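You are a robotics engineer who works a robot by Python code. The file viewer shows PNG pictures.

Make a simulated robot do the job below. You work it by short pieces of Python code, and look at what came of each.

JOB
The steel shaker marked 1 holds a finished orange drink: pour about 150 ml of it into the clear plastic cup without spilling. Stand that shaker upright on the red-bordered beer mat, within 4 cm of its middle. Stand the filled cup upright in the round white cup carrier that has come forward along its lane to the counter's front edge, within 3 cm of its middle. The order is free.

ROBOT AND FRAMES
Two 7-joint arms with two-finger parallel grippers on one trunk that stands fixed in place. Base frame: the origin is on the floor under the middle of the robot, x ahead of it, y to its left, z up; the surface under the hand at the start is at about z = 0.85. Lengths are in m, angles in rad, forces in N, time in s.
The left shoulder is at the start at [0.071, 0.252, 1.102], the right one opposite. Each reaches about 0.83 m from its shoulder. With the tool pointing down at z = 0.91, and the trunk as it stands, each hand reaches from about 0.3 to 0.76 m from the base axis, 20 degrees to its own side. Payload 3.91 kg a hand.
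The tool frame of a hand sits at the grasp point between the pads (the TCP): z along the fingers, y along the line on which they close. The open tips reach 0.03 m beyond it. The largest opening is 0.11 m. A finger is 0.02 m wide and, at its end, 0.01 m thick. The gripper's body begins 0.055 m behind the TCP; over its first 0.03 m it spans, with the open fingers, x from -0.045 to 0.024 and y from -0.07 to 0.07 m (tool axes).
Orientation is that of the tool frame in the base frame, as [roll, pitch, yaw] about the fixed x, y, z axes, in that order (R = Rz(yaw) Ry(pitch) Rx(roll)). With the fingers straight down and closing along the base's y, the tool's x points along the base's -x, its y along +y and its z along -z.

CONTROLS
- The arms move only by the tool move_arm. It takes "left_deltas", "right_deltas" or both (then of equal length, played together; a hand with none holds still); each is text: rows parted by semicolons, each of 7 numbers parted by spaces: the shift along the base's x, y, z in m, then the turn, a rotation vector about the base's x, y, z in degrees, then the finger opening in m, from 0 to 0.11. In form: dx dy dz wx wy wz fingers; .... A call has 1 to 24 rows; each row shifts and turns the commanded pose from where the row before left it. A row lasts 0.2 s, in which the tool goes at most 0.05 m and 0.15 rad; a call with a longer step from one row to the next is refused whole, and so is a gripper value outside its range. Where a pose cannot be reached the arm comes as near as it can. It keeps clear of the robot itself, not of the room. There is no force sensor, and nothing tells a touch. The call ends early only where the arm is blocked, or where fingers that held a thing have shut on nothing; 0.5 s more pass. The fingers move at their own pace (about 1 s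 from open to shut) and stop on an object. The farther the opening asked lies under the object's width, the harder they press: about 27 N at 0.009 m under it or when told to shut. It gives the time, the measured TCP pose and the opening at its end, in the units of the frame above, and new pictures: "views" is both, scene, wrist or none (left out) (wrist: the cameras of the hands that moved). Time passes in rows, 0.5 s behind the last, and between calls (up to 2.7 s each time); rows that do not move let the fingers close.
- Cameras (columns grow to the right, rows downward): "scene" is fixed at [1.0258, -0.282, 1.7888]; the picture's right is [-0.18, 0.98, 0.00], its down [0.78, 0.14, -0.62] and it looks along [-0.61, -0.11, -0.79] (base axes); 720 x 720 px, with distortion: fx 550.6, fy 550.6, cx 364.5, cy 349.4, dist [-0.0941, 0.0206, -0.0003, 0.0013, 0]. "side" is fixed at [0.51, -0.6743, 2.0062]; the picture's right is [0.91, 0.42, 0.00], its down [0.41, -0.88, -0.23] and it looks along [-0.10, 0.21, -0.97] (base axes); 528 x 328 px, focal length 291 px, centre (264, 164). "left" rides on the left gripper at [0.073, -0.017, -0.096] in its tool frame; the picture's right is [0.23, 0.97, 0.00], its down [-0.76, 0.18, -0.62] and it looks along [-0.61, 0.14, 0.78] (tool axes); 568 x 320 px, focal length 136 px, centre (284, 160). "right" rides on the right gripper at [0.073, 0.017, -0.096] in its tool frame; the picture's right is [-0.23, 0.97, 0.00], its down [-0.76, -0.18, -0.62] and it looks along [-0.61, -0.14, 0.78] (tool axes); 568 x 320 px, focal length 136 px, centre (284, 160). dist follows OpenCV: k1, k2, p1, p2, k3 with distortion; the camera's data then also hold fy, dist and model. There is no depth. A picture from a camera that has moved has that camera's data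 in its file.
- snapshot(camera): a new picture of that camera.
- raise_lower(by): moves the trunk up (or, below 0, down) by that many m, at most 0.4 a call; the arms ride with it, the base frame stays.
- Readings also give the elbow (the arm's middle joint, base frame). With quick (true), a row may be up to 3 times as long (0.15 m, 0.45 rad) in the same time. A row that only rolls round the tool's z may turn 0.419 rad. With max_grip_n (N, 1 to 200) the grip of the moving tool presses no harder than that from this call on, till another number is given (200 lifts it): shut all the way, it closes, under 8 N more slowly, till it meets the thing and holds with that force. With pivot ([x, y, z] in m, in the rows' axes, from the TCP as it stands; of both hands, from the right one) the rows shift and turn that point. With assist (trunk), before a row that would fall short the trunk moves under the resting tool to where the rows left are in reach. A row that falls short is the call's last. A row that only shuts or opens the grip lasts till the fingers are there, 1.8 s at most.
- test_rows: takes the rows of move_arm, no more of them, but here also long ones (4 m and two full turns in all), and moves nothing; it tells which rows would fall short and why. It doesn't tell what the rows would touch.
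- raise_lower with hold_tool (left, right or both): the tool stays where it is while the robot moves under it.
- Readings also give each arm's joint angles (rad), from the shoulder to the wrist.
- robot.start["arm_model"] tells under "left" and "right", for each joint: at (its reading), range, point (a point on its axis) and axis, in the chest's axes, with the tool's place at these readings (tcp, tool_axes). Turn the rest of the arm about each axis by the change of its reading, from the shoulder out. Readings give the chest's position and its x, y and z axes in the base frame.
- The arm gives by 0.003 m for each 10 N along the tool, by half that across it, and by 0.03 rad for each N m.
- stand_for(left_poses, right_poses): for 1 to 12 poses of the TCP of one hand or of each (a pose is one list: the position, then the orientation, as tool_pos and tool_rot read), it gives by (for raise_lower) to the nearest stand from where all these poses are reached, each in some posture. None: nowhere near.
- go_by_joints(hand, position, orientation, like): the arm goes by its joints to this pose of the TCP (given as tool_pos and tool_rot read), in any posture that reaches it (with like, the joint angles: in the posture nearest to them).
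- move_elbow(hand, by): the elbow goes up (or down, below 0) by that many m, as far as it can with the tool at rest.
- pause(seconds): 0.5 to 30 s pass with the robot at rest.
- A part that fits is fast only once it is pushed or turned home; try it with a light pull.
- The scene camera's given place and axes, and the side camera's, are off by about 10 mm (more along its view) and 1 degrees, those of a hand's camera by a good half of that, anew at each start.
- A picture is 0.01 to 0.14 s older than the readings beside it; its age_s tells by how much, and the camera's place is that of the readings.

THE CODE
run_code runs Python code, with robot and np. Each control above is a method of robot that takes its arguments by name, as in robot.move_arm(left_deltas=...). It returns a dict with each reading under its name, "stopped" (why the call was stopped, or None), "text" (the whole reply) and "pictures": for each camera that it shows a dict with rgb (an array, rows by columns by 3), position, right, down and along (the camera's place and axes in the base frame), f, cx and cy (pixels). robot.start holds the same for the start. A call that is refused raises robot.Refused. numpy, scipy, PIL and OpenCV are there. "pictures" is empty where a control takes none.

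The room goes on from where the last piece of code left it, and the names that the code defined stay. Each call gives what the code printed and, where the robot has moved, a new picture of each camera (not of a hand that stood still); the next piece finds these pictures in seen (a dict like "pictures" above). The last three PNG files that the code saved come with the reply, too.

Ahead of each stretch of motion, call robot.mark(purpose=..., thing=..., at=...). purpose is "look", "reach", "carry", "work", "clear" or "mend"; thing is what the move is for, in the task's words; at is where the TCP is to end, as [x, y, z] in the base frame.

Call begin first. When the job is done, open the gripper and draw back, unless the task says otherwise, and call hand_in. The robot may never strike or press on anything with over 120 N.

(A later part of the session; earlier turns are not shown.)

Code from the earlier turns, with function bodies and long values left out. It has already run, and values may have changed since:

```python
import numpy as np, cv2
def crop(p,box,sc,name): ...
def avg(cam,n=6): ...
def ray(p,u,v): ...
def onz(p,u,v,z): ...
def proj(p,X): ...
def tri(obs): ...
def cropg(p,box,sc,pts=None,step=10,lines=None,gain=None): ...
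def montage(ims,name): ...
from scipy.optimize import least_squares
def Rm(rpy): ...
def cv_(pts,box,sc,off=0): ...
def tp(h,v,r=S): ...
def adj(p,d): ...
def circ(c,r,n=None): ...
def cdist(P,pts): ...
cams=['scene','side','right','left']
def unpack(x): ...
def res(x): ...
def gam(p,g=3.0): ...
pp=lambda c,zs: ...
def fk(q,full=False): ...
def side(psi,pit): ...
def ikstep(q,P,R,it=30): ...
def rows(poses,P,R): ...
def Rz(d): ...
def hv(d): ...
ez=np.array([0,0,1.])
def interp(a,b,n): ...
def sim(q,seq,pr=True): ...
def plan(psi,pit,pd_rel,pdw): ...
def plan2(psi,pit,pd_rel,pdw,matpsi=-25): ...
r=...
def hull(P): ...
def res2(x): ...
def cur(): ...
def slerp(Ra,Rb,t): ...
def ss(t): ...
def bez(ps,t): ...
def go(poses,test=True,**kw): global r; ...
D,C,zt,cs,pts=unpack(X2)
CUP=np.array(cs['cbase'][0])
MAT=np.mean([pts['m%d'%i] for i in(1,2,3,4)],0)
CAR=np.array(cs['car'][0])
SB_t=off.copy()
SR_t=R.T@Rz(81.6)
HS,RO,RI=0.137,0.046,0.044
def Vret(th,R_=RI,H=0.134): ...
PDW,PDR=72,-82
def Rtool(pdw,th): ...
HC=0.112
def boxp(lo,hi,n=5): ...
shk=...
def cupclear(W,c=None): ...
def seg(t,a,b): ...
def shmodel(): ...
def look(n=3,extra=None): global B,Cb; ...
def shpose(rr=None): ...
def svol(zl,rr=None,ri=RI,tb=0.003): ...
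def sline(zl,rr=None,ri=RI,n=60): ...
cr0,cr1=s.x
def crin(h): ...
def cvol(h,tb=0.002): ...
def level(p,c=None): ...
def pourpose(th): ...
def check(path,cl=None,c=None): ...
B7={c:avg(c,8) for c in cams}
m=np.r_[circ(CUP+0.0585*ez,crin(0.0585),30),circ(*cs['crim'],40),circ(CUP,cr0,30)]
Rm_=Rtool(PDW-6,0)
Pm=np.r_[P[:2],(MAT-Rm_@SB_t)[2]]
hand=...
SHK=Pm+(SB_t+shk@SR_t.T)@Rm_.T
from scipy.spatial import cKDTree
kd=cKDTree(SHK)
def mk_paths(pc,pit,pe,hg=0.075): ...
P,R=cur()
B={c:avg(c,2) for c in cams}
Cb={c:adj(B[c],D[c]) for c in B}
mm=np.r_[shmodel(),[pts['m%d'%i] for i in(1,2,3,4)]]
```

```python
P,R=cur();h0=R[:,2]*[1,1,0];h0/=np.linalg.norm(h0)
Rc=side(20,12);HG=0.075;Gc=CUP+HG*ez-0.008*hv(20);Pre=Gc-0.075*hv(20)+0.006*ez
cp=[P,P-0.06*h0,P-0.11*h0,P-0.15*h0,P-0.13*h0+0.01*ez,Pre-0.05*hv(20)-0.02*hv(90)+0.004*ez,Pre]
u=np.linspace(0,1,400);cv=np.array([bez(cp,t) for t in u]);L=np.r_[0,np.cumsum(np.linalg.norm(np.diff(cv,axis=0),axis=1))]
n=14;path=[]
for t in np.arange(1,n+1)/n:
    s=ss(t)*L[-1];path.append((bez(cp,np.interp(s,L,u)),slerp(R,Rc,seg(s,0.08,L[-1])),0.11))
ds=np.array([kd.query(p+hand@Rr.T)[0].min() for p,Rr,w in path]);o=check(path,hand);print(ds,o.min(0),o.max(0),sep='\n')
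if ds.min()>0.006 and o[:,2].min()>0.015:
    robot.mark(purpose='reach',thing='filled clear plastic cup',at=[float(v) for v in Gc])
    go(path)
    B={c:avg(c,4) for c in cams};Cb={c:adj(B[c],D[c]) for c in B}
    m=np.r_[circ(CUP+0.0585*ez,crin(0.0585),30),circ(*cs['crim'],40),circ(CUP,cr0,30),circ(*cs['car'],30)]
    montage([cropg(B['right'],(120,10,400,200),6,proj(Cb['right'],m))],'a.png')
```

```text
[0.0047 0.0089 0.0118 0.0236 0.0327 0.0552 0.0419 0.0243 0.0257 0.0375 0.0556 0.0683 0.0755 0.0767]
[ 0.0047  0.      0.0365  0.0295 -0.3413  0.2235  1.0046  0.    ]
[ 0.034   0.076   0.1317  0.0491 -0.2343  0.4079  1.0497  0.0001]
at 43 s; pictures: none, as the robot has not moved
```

```python
robot.mark(purpose='reach',thing='filled clear plastic cup',at=[float(v) for v in Gc])
go(path)
B={c:avg(c,4) for c in cams};Cb={c:adj(B[c],D[c]) for c in B}
m=np.r_[circ(CUP+0.0585*ez,crin(0.0585),30),circ(*cs['crim'],40),circ(CUP,cr0,30),circ(*cs['car'],30)]
montage([cropg(B['right'],(100,10,380,200),6,proj(Cb['right'],m))],'a.png')
```

```text
t 46.1 stopped None pos [ 0.3781 -0.4664  0.9331] err [ 0.0003  0.0003 -0.0011] [-0.008 -0.103 -0.377] w 0.1101 q [2.29, 2.192, -2.124, 2.244, -0.297, 0.215, -1.663] el [-0.095, -0.5381, 1.0516]
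scene 0.5705530128701797
side 0.6023552828610685
right 5.475267845259273
left 6.127815059507665
at 46 s; pictures: scene, right, side, a.png
```

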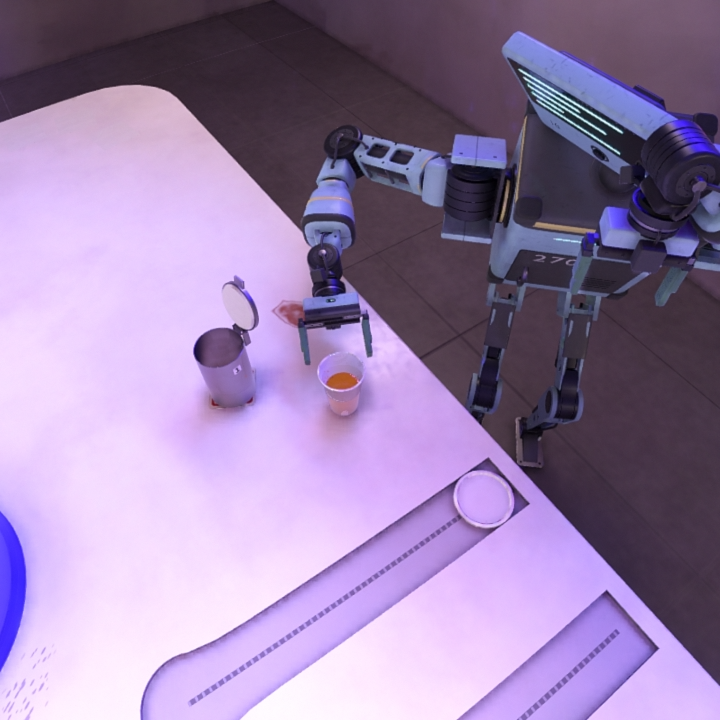

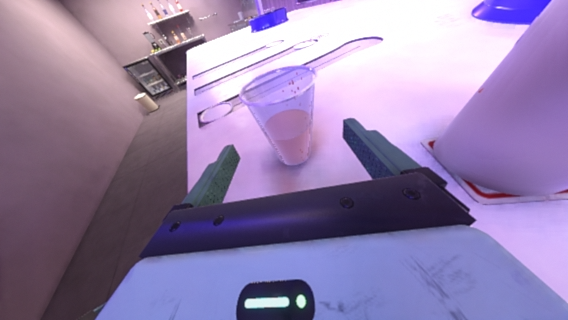

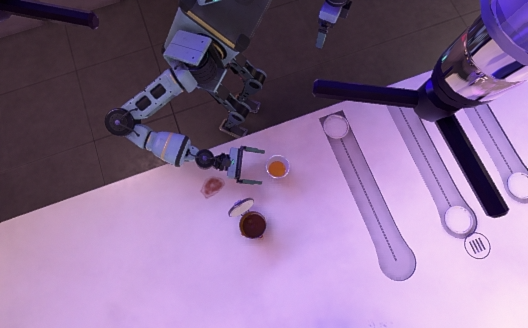

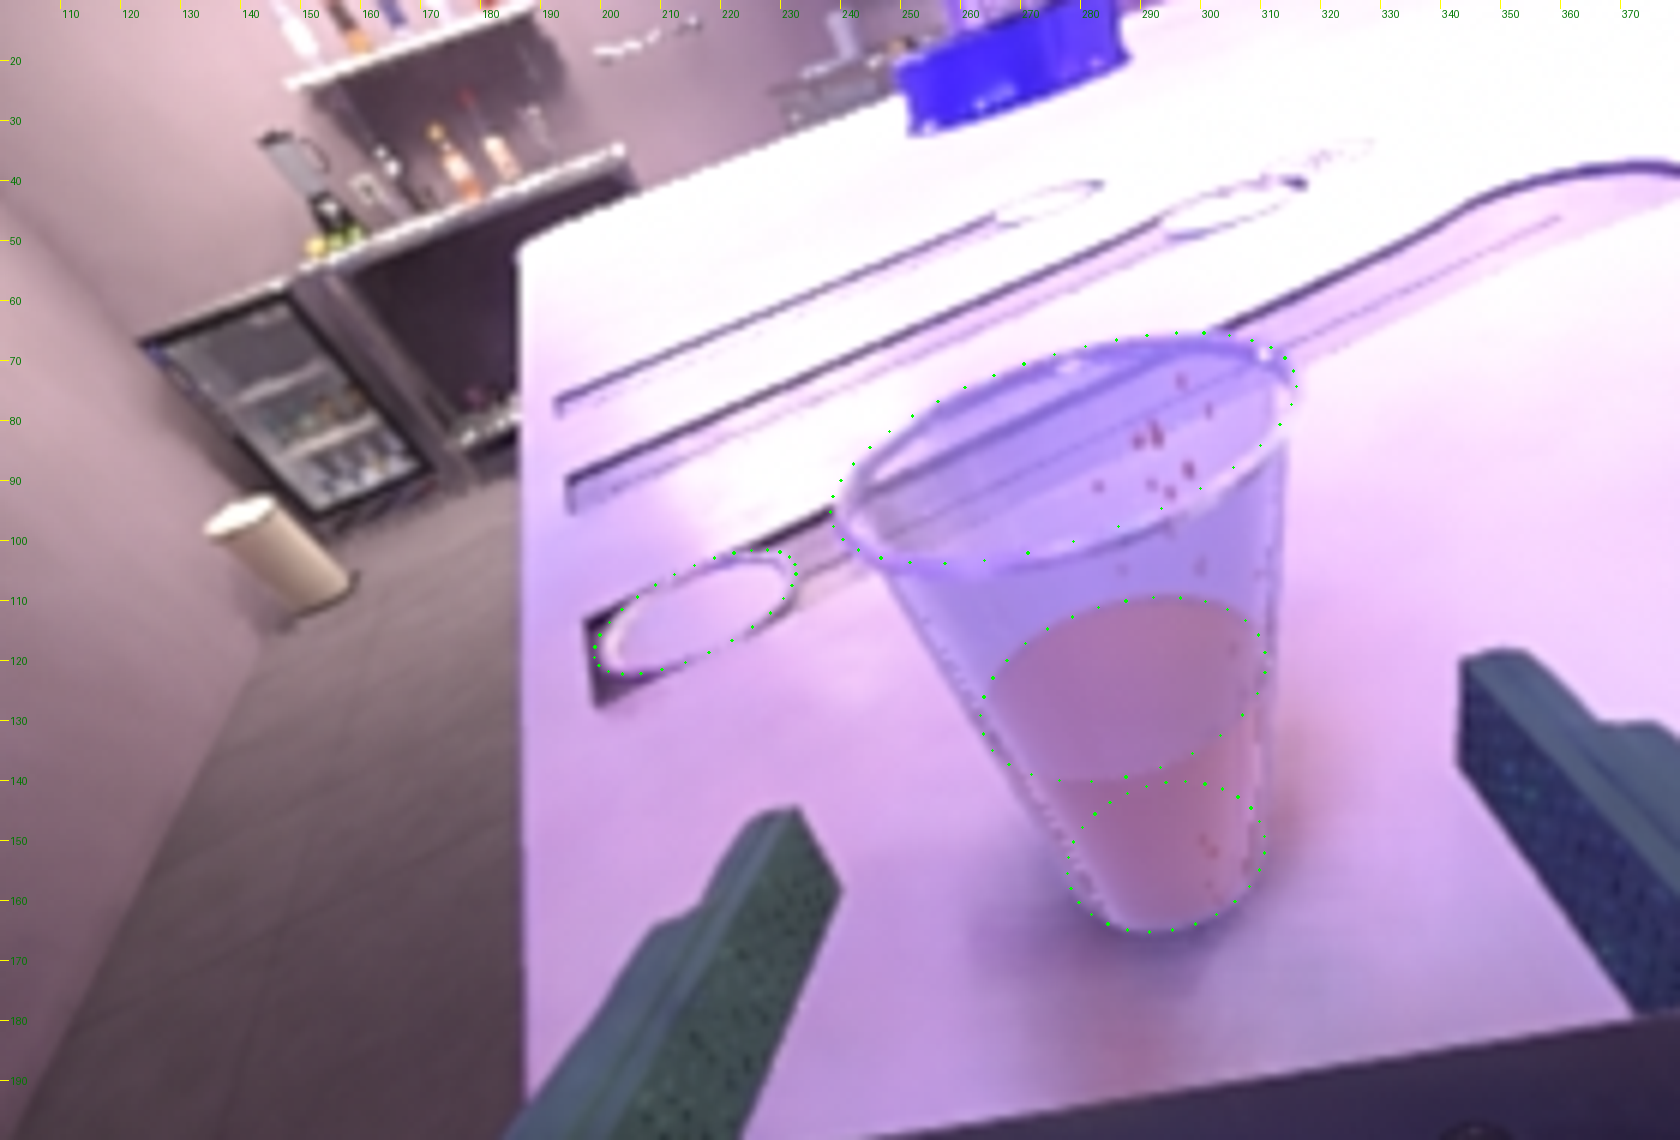

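```python
R8=r;B8=B
P,R=cur();Gc=CUP+HG*ez-0.005*hv(20)
go([(bez([P,Gc-0.035*hv(20),Gc],ss(t)),slerp(R,Rc,t),0.11-0.012*seg(t,0.5,1)) for t in np.arange(1,7)/6])
P,R=cur();off=(CUP+HG*ez-P)@R;print(off)
if abs(off[1])<0.004:
    go([(P,R,0.0)],max_grip_n=8)
B={c:avg(c,3) for c in cams};Cb={c:adj(B[c],D[c]) for c in B}
montage([cropg(B['right'],(140,40,400,220),6,proj(Cb['right'],m))],'a.png')
montage([cropg(B['left'],(80,5,190,100),8,proj(Cb['left'],m)),cropg(B['scene'],(300,330,390,422),8,proj(Cb['scene'],m))],'c.png')
```

```text
t 47.5 stopped None pos [ 0.4504 -0.4401  0.9271] err [-0.0007 -0.0001 -0.0011] [ 0.0035 -0.099   0.1374] w 0.0977 q [2.496, 1.953, -2.318, 2.169, -0.267, 0.045, -1.649] el [-0.0147, -0.5692, 1.0419]
[0.0023 0.0002 0.0053]
t 49.5 stopped None pos [ 0.4502 -0.4396  0.9272] err [-0.0002  0.0005  0.0001] [0.0575 0.0212 0.1761] w 0.0762 q [2.494, 1.953, -2.318, 2.173, -0.267, 0.042, -1.649] el [-0.0184, -0.5678, 1.0406]
scene 0.5081296266694324
side 0.5380645631296581
right 4.640853755554991
left 4.022124936908786
at 50 s; pictures: scene, right, side, a.png, c.png
```

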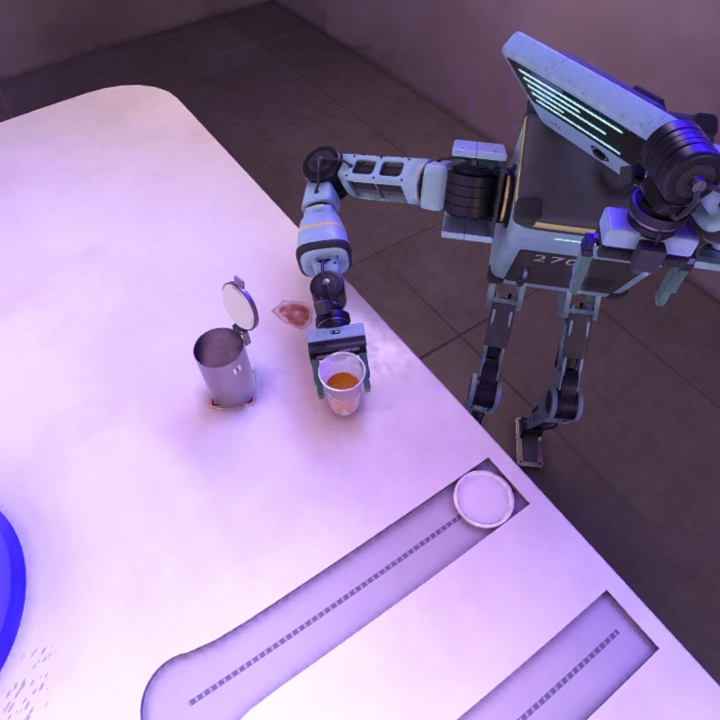

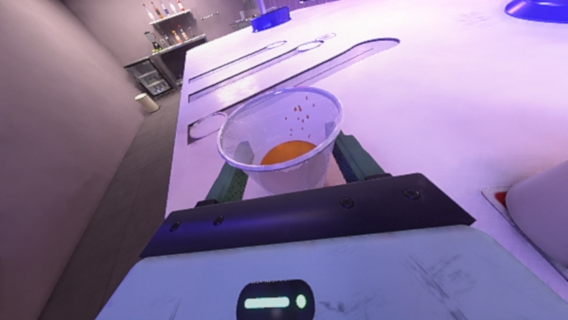

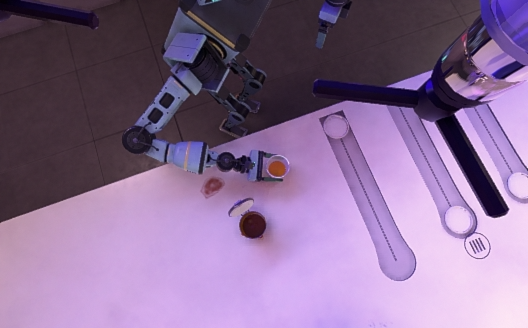

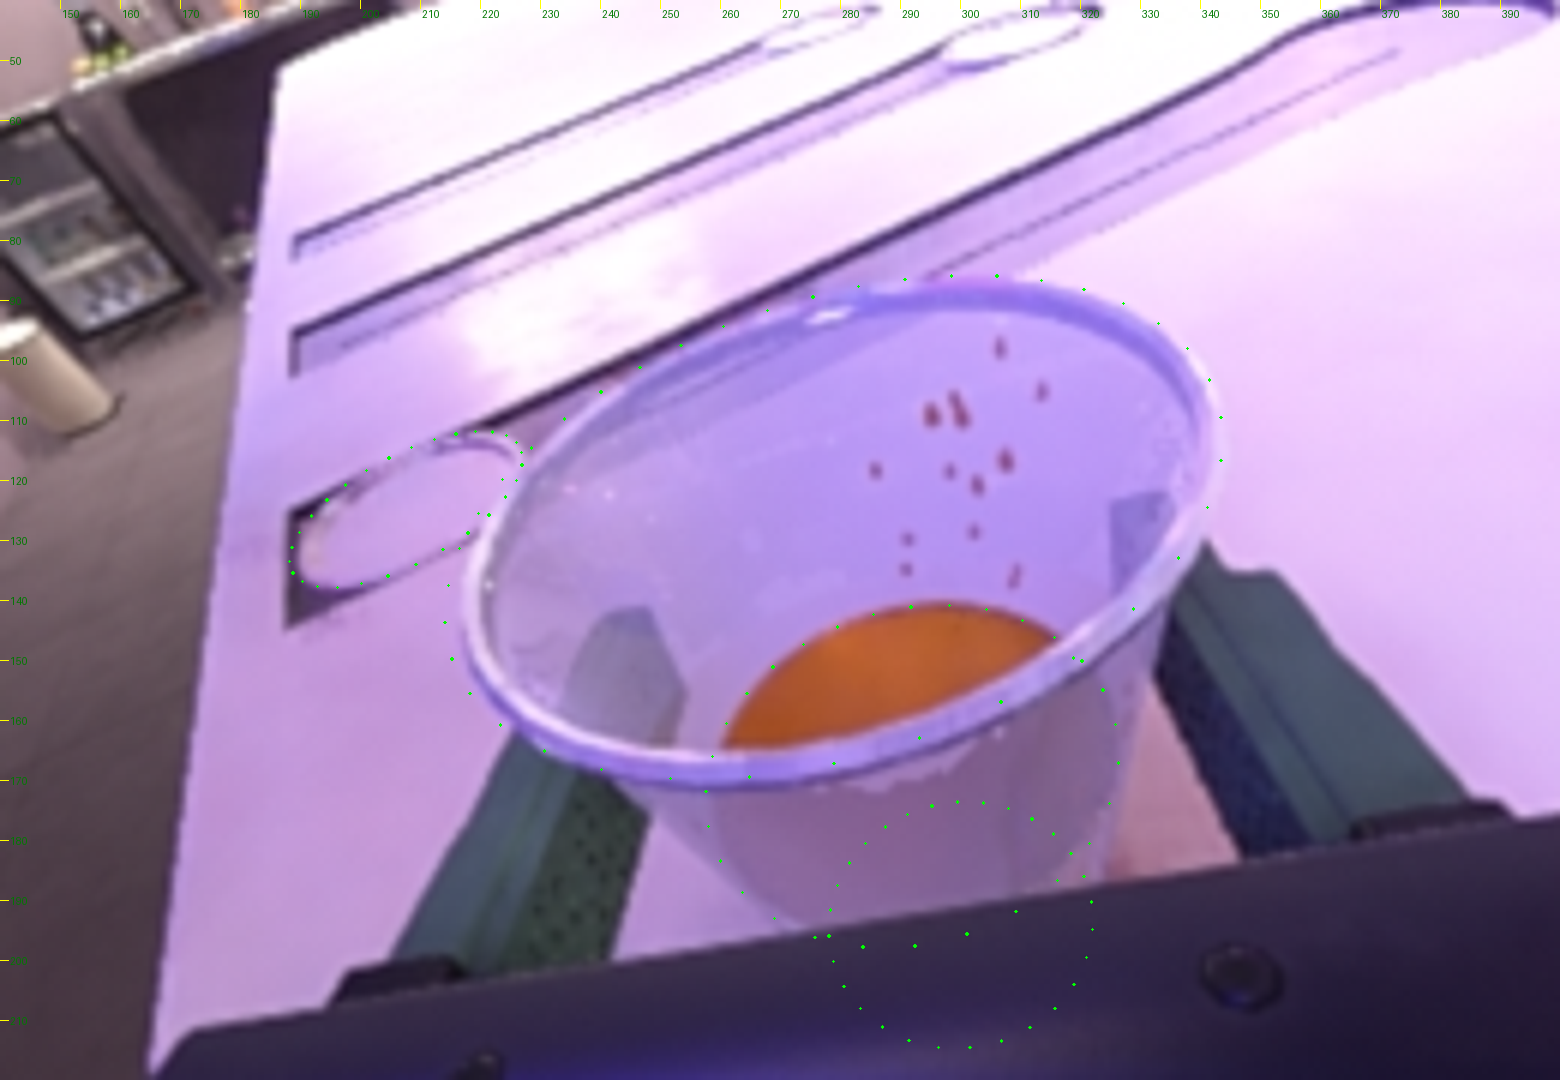

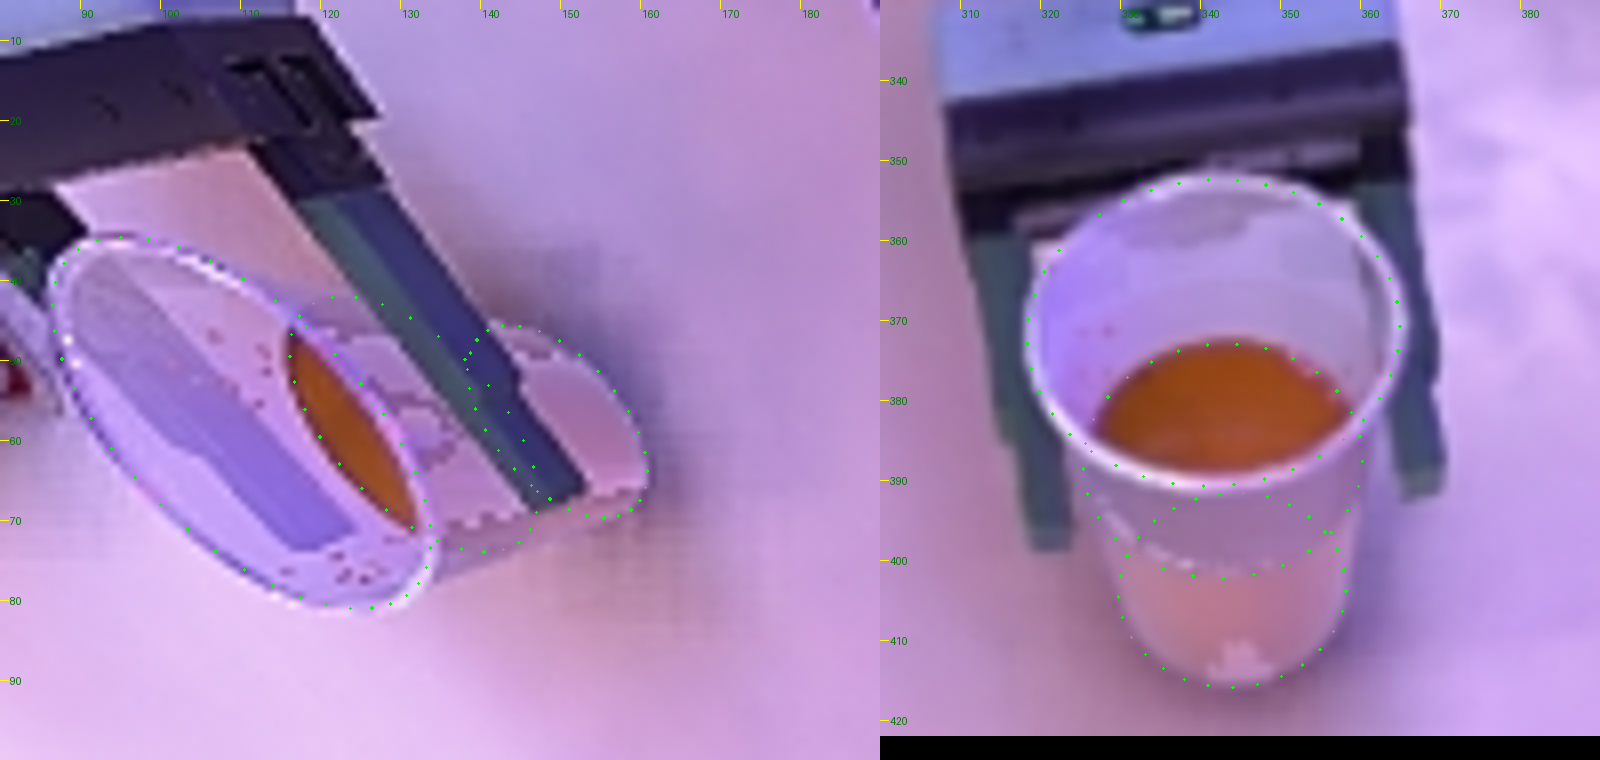

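```python
R9=r;B9={c:avg(c,10) for c in cams};B=B9;Cb={c:adj(B[c],D[c]) for c in B}
montage([cropg(B['right'],(182,104,236,150),16,gain=(8,99),step=5),cropg(B8['right'],(192,92,240,132),16,gain=(8,99),step=5)],'a.png')
montage([cropg(B['scene'],(448,462,522,534),12,gain=(30,99.5),step=5),cropg(B['left'],(226,102,270,142),16,gain=(30,99.5),step=5)],'b.png')
print(tri([(Cb['scene'],190,703),(Cb['side'],396.2,260.6),(Cb['right'],140+1398/6,40+50/6)]))
print(tri([(Cb['scene'],618.2,630.8),(Cb['left'],290.6,168.4),(Cb['right'],140+335/6,40+349/6)]))
```

```text
scene 0.6730368214692218
side 0.7068214614012657
right 3.1938223790606246
left 5.253542258126589
(array([ 1.0093, -0.5586,  0.8393]), [array([-0.1,  0.8]), array([-0.5,  0. ]), array([-0.2, -0.3])])
(array([0.7873, 0.0767, 0.841 ]), [array([-0.2,  0.2]), array([ 0.1, -0.2]), array([-0.1, -0.3])])
at 50 s; pictures: a.png, b.png
```

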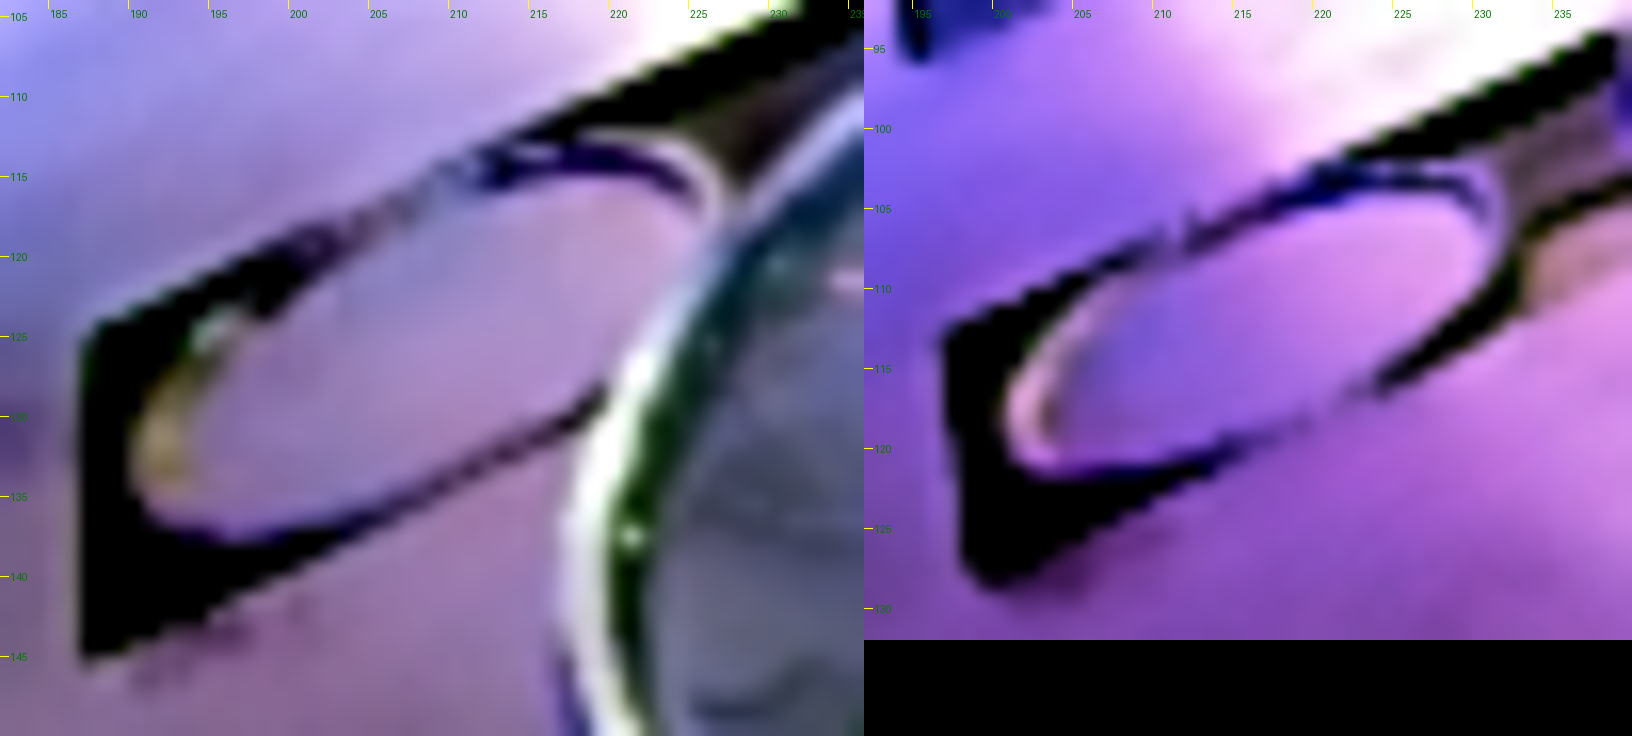

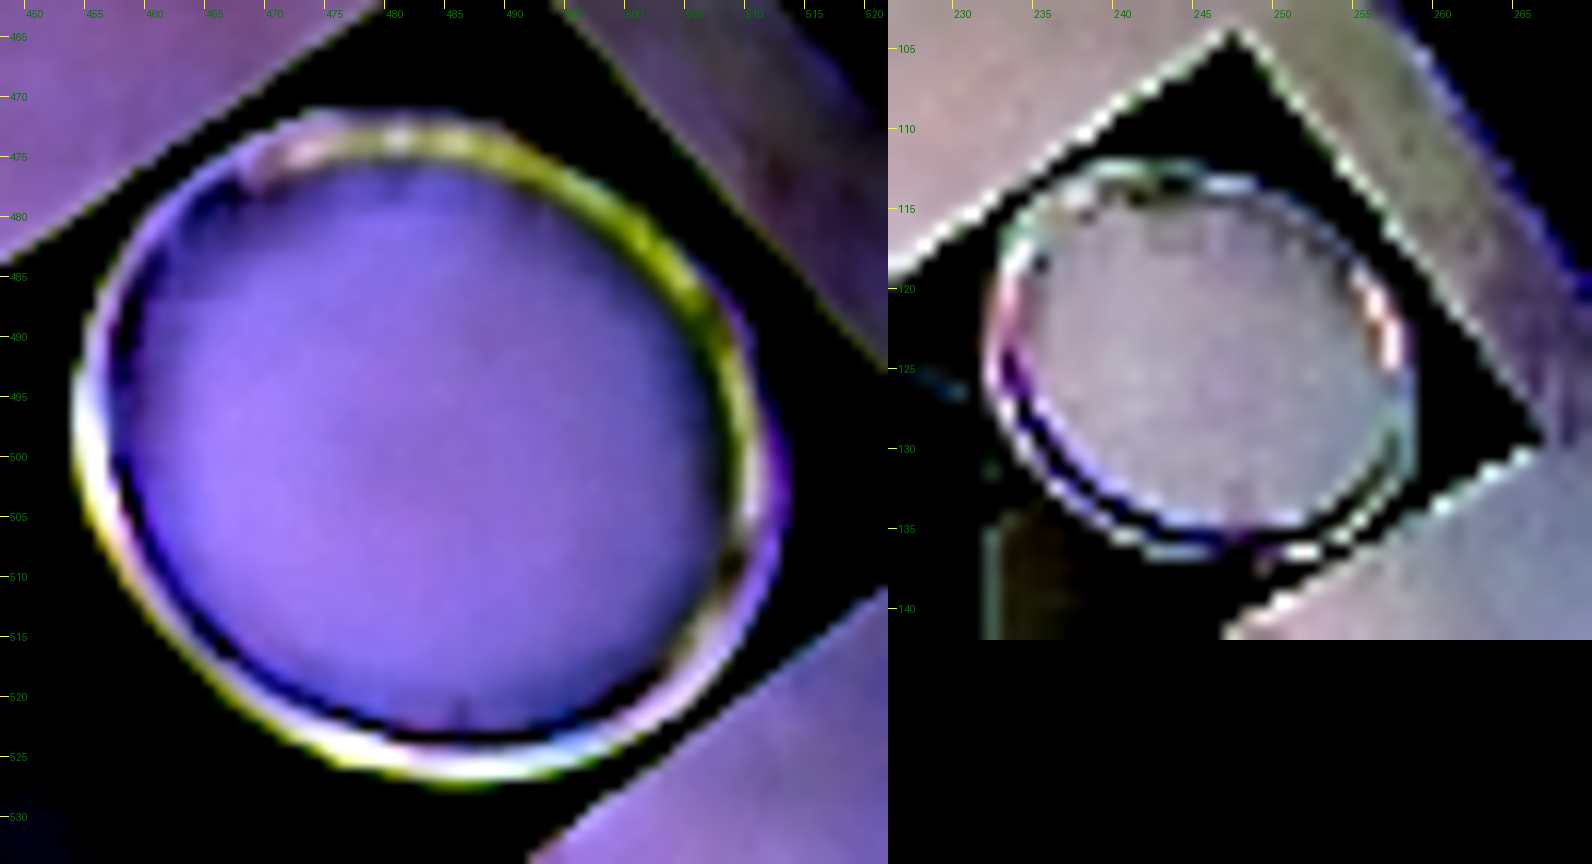

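```python
FL={'scene':cv_([(300,175),(400,163),(500,180),(600,240),(680,320),(720,420),(730,500),(130,530),(200,645),(320,715),(450,740),(570,725)],(448,462),12),
'right':cv_([(200,450),(215,385),(270,320),(400,235),(500,192),(600,175),(680,200)],(182,104),16),
'left':cv_([(1040,300),(1035,380),(1090,470),(1170,525),(1250,535),(1330,510),(1385,440)],(226,102),16,888)}
s=least_squares(lambda x:np.concatenate([cdist(proj(Cb[c],circ(x[:3],x[3])),np.array(u)) for c,u in FL.items()]),[*CAR,0.047]);print(s.x,s.fun.std())
CF=np.r_[(CAR[:2]+s.x[:2])/2,np.clip(s.x[2],0.843,0.850)]
P,R=cur();CB_t=(CUP-P)@R;CB_t[1]=0;CU_t=R.T@ez
Re=Rz(10)@R;Ge=CF-Re@CB_t;n=20
path=[(bez([P,P+0.06*ez,Ge+0.07*ez,Ge+0.016*ez],ss(t)),slerp(R,Re,seg(t,0.1,0.9)),0.0) for t in np.arange(1,n+1)/n]
o=check(path,hand);print(o.min(0),o.max(0),sep='\n')
if o[:,6].min()>0.97:
    robot.mark(purpose='carry',thing='filled cup, into the round white cup carrier',at=[float(v) for v in Ge])
    go(path)
    B={c:avg(c,4) for c in cams};Cb={c:adj(B[c],D[c]) for c in B}
    P,R=cur();cb=P+R@CB_t;print(cb-CF,R@CU_t)
    m=np.r_[circ(cb+HC*ez,0.0424,40),circ(cb,cr0,30),circ(*cs['car'],30)]
    montage([cropg(B['right'],(140,40,400,220),6,proj(Cb['right'],m))],'a.png')
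    montage([cropg(B['left'],(185,95,285,175),8,proj(Cb['left'],m)),cropg(B['scene'],(440,425,540,540),8,proj(Cb['scene'],m))],'c.png')
```

```text
[ 0.6029 -0.1534  0.8456  0.0458] 0.4736140925526287
[ 0.0012  0.      0.      0.0425 -0.4375 -0.6747  1.0417  0.    ]
[ 0.0356  0.0163  0.0825  0.0882 -0.2111  0.037   1.1397  0.0001]
t 53.8 stopped None pos [ 0.5975 -0.1561  0.9379] err [-0.0004  0.0001  0.0023] [ 0.0513  0.0294 -0.3232] w 0.0762 q [2.121, 0.909, -2.012, 2.04, -0.347, -0.63, -1.21] el [0.2972, -0.5, 1.0988]
scene 0.5710376095671245
side 0.6023133512313625
right 4.455209531224834
left 7.058781840738381
[-0.0004  0.0001  0.0183] [ 0.0005 -0.0009  1.    ]
at 54 s; pictures: scene, right, side, a.png, c.png
```

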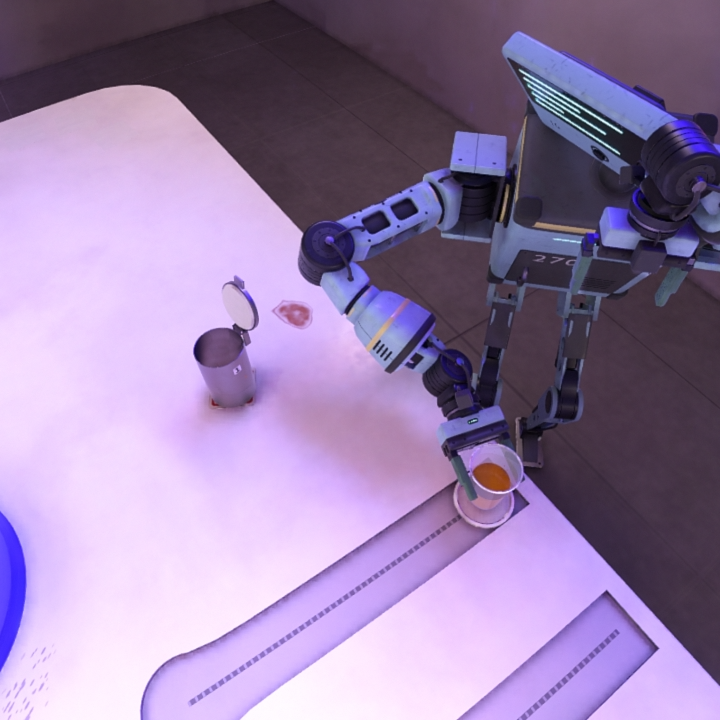

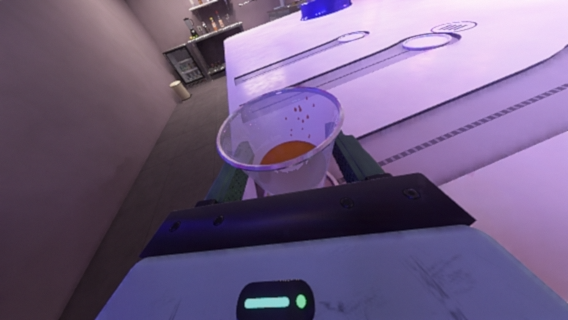

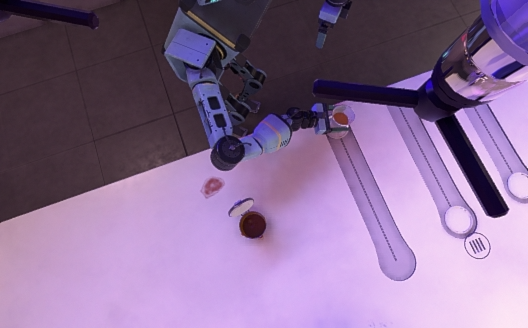

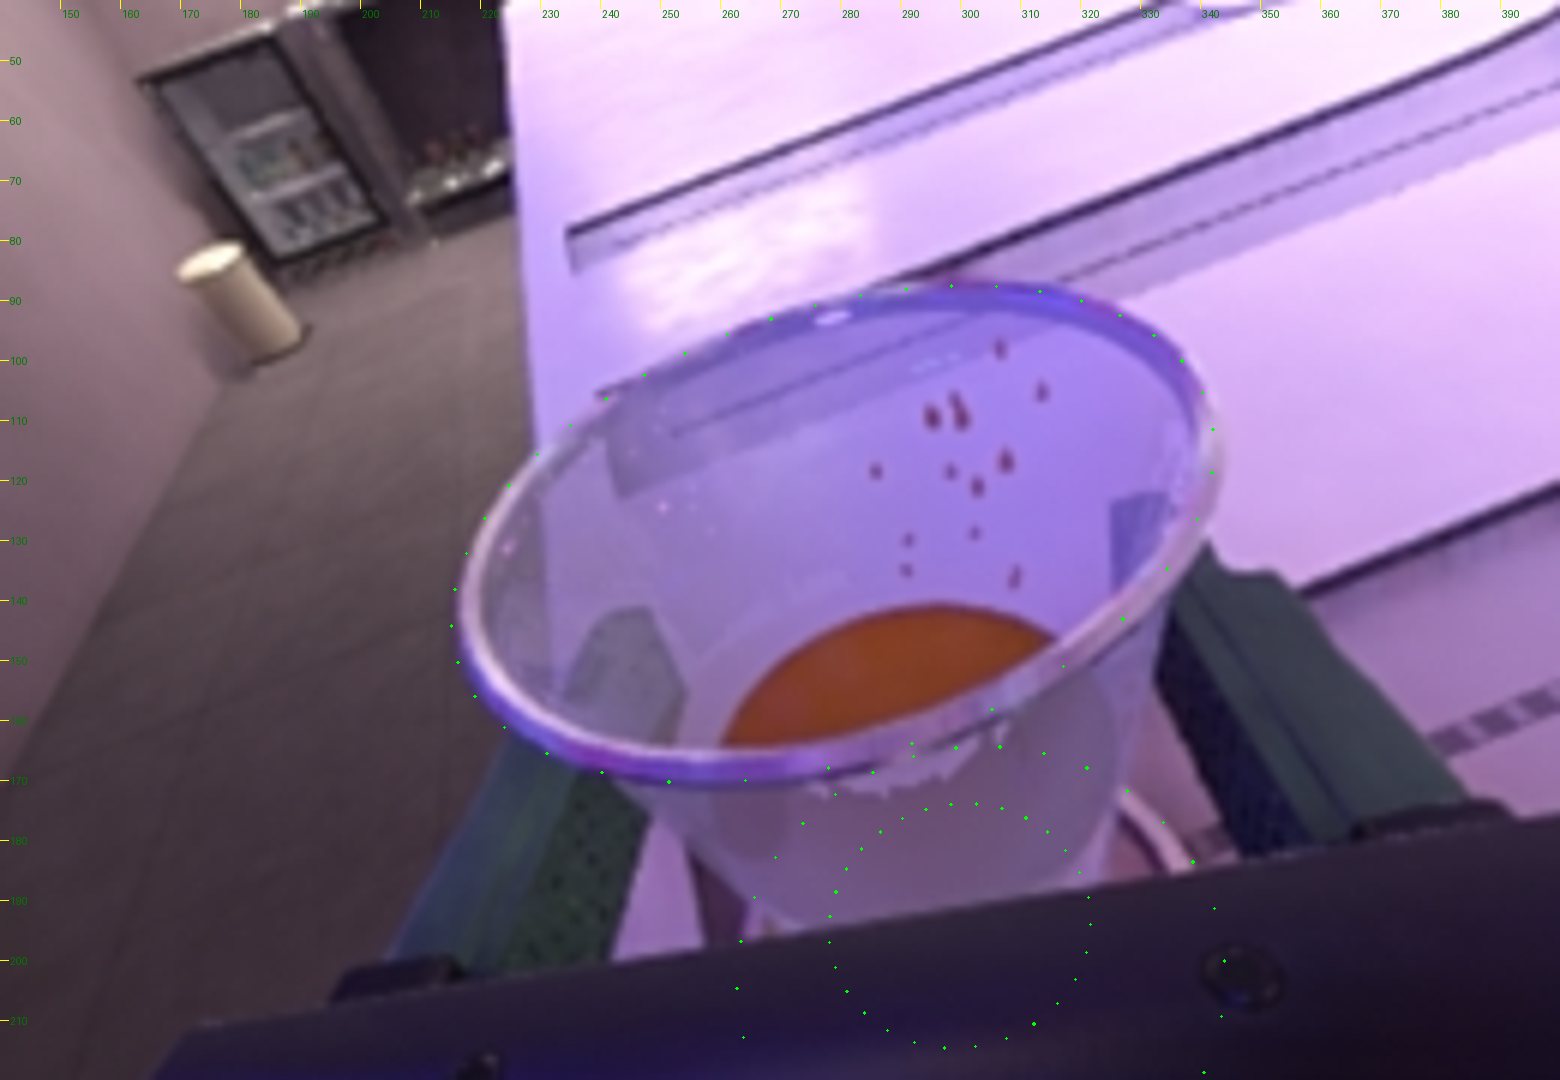

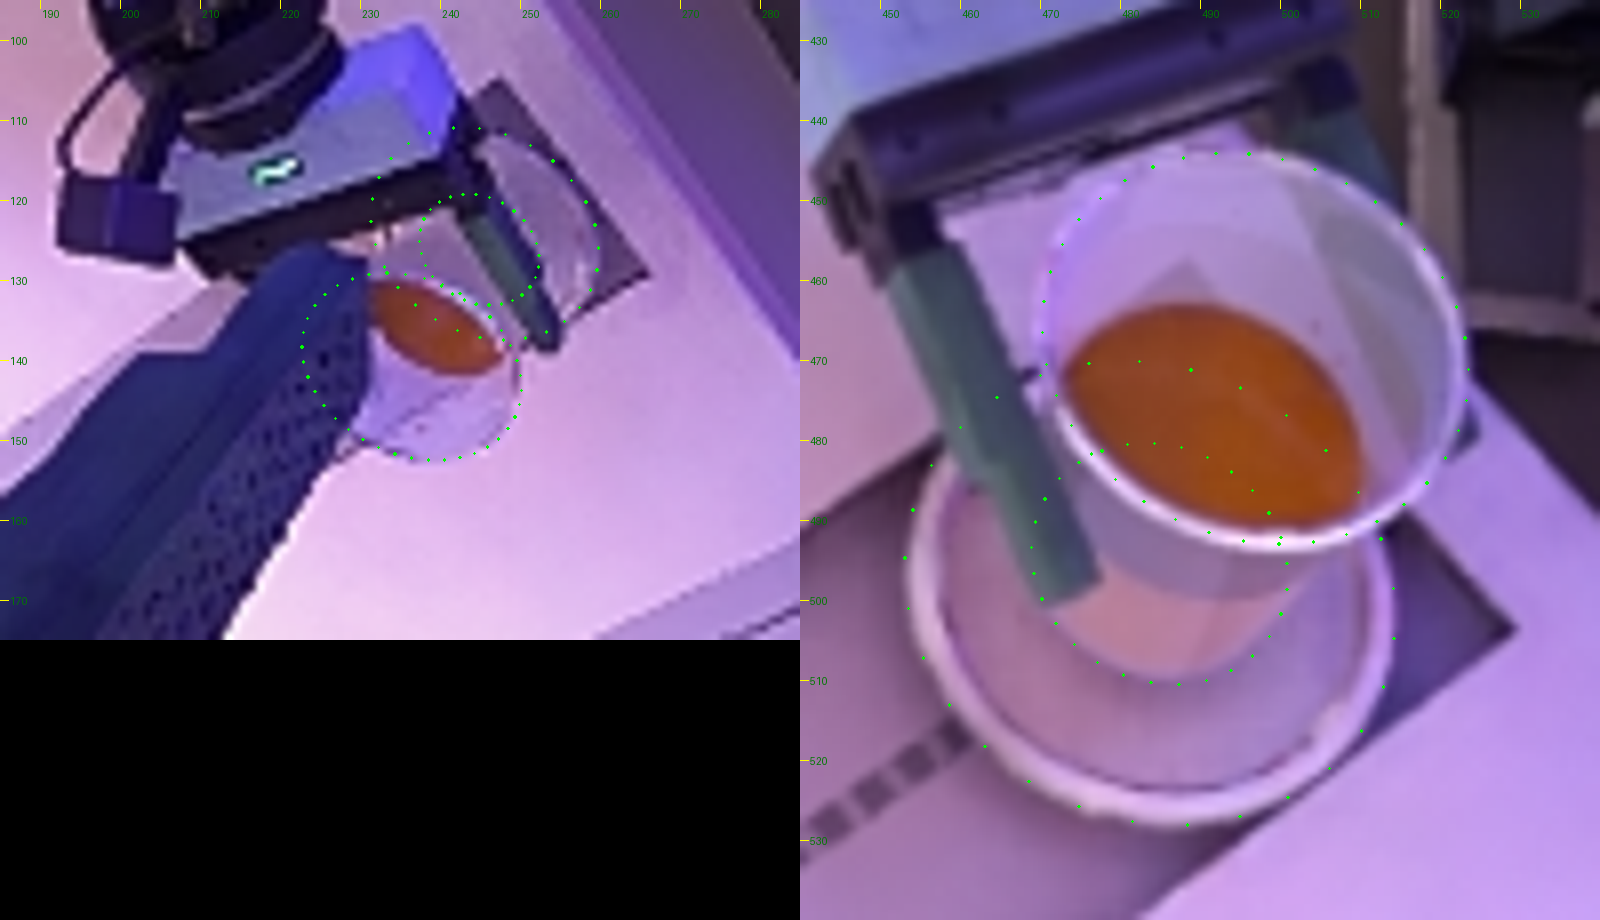

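```python
B10=B;P,R=cur()
go([(P-0.018*s*ez,R,0.0) for s in(0.2,0.55,0.8,0.93,1.0)])
B={c:avg(c,4) for c in cams};Cb={c:adj(B[c],D[c]) for c in B}
def dots(p):
    a=p['fl'][100:125,290:316,2];w=np.clip(np.median(a)-a-25,0,None);yy,xx=np.mgrid[100:125,290:316];return (w*xx).sum()/w.sum(),(w*yy).sum()/w.sum()
print(dots(B9['right']),dots(B10['right']),dots(B['right']))
P,R=cur();cb=P+R@CB_t;print(cb-CF)
m=np.r_[circ(cb+HC*ez,0.0424,40),circ(cb,cr0,30),circ(*cs['car'],30)]
montage([cropg(B['right'],(200,70,360,210),6,proj(Cb['right'],m)),cropg(B['scene'],(440,425,540,540),7,proj(Cb['scene'],m))],'a.png')
```

```text
t 55.4 stopped None pos [ 0.5983 -0.1574  0.9215] err [ 0.0008 -0.0013  0.0016] [-0.0075  0.0615 -0.1171] w 0.0755 q [2.066, 0.902, -1.997, 2.014, -0.401, -0.63, -1.187] el [0.2991, -0.493, 1.0804]
scene 0.5708297994161504
side 0.6038108795897238
right 6.989739382897798
left 1.8319712579680254
(np.float64(300.53694720482264), np.float64(111.60716808741111)) (np.float64(300.78897164510647), np.float64(112.06820854566837)) (np.float64(300.3456555331035), np.float64(108.24129323665755))
[ 0.0003 -0.0012  0.0019]
at 55 s; pictures: scene, right, side, a.png
```

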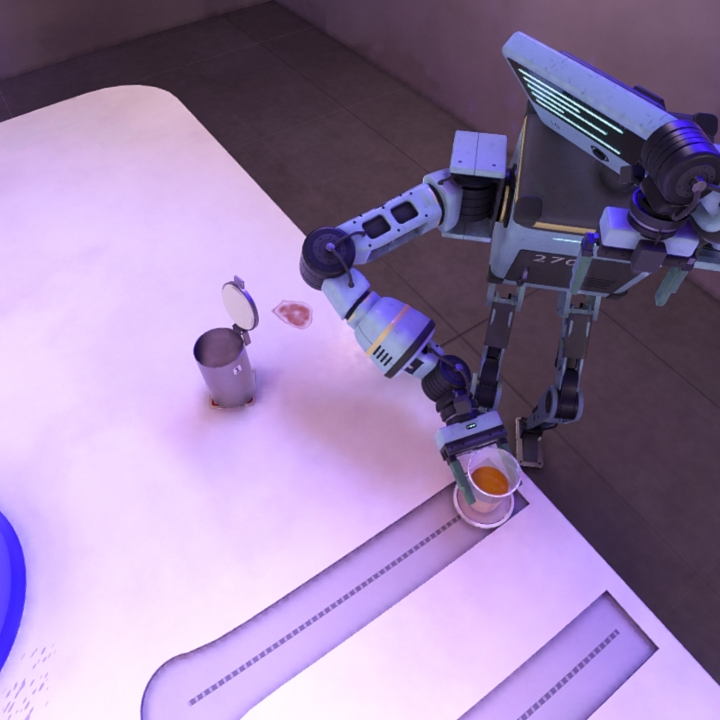

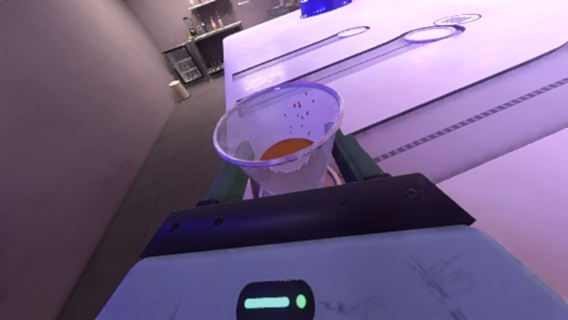

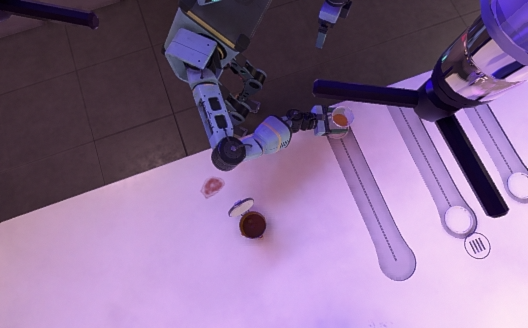

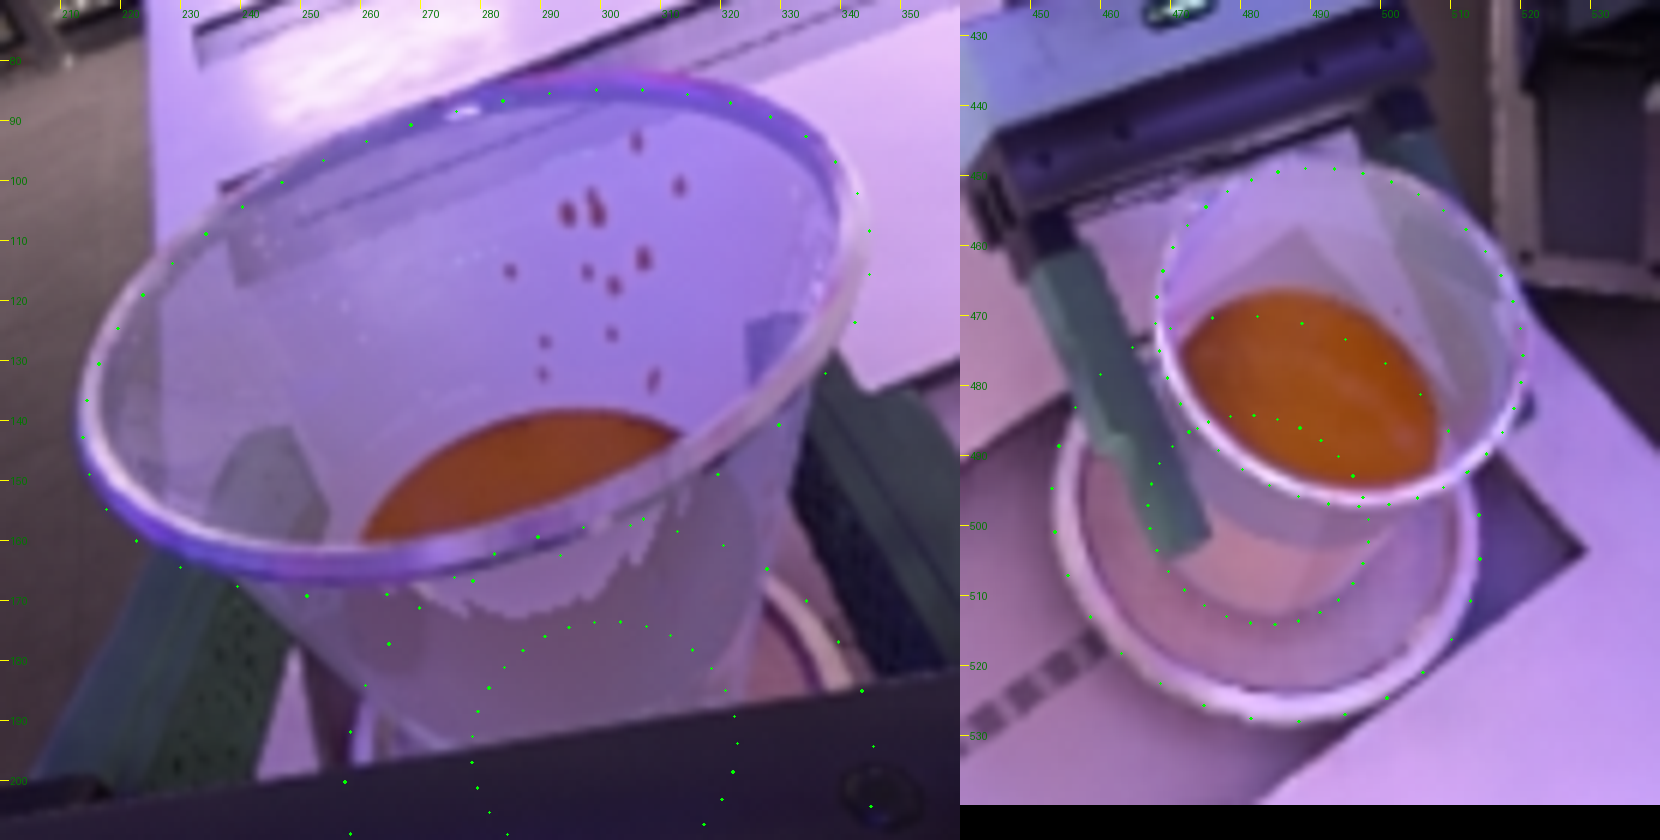

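```python
P,R=cur();h0=R[:,2]*[1,1,0];h0/=np.linalg.norm(h0);Pe=P-0.125*h0+0.07*ez
path=[(P,R,0.11)]+[(bez([P,P-0.085*h0+0.005*ez,Pe],ss(t)),R,0.11) for t in np.arange(1,9)/8]
o=check(path,hand,CF);print(o.min(0),o.max(0),sep='\n')
robot.mark(purpose='clear',thing='filled cup in the cup carrier',at=[float(v) for v in Pe])
go(path)
B={c:avg(c,4) for c in cams};Cb={c:adj(B[c],D[c]) for c in B}
cb=CF+0.003*ez
m=np.r_[circ(cb+HC*ez,0.0424,40),circ(cb,cr0,30),circ(cb+0.0585*ez,crin(0.0585),30)]
ms=np.r_[circ(MAT+HS*ez,0.0458,40),circ(MAT,0.0458,40)]
montage([cropg(B['right'],(220,70,360,200),6,proj(Cb['right'],m)),cropg(B['scene'],(440,425,540,540),7,proj(Cb['scene'],m))],'a.png')
montage([cropg(B['scene'],(180,265,420,445),6,proj(Cb['scene'],ms))],'b.png')
```

```text
[ 0.      0.      0.0125  0.0355 -0.416  -0.6598  1.0844  0.    ]
[ 0.0268  0.      0.0764  0.1055 -0.1988 -0.6037  1.111   0.    ]
t 58.1 stopped None pos [ 0.4885 -0.2183  0.9891] err [-0.0014  0.0014 -0.0024] [-0.      0.      0.1146] w 0.1103 q [2.29, 1.325, -2.094, 2.45, -0.211, -0.6, -1.44] el [0.1763, -0.5685, 1.1079]
scene 0.5706227349213417
side 0.6026426361823968
right 2.9801095607676333
left 2.2153086465005094
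at 58 s; pictures: scene, right, side, a.png, b.png
```

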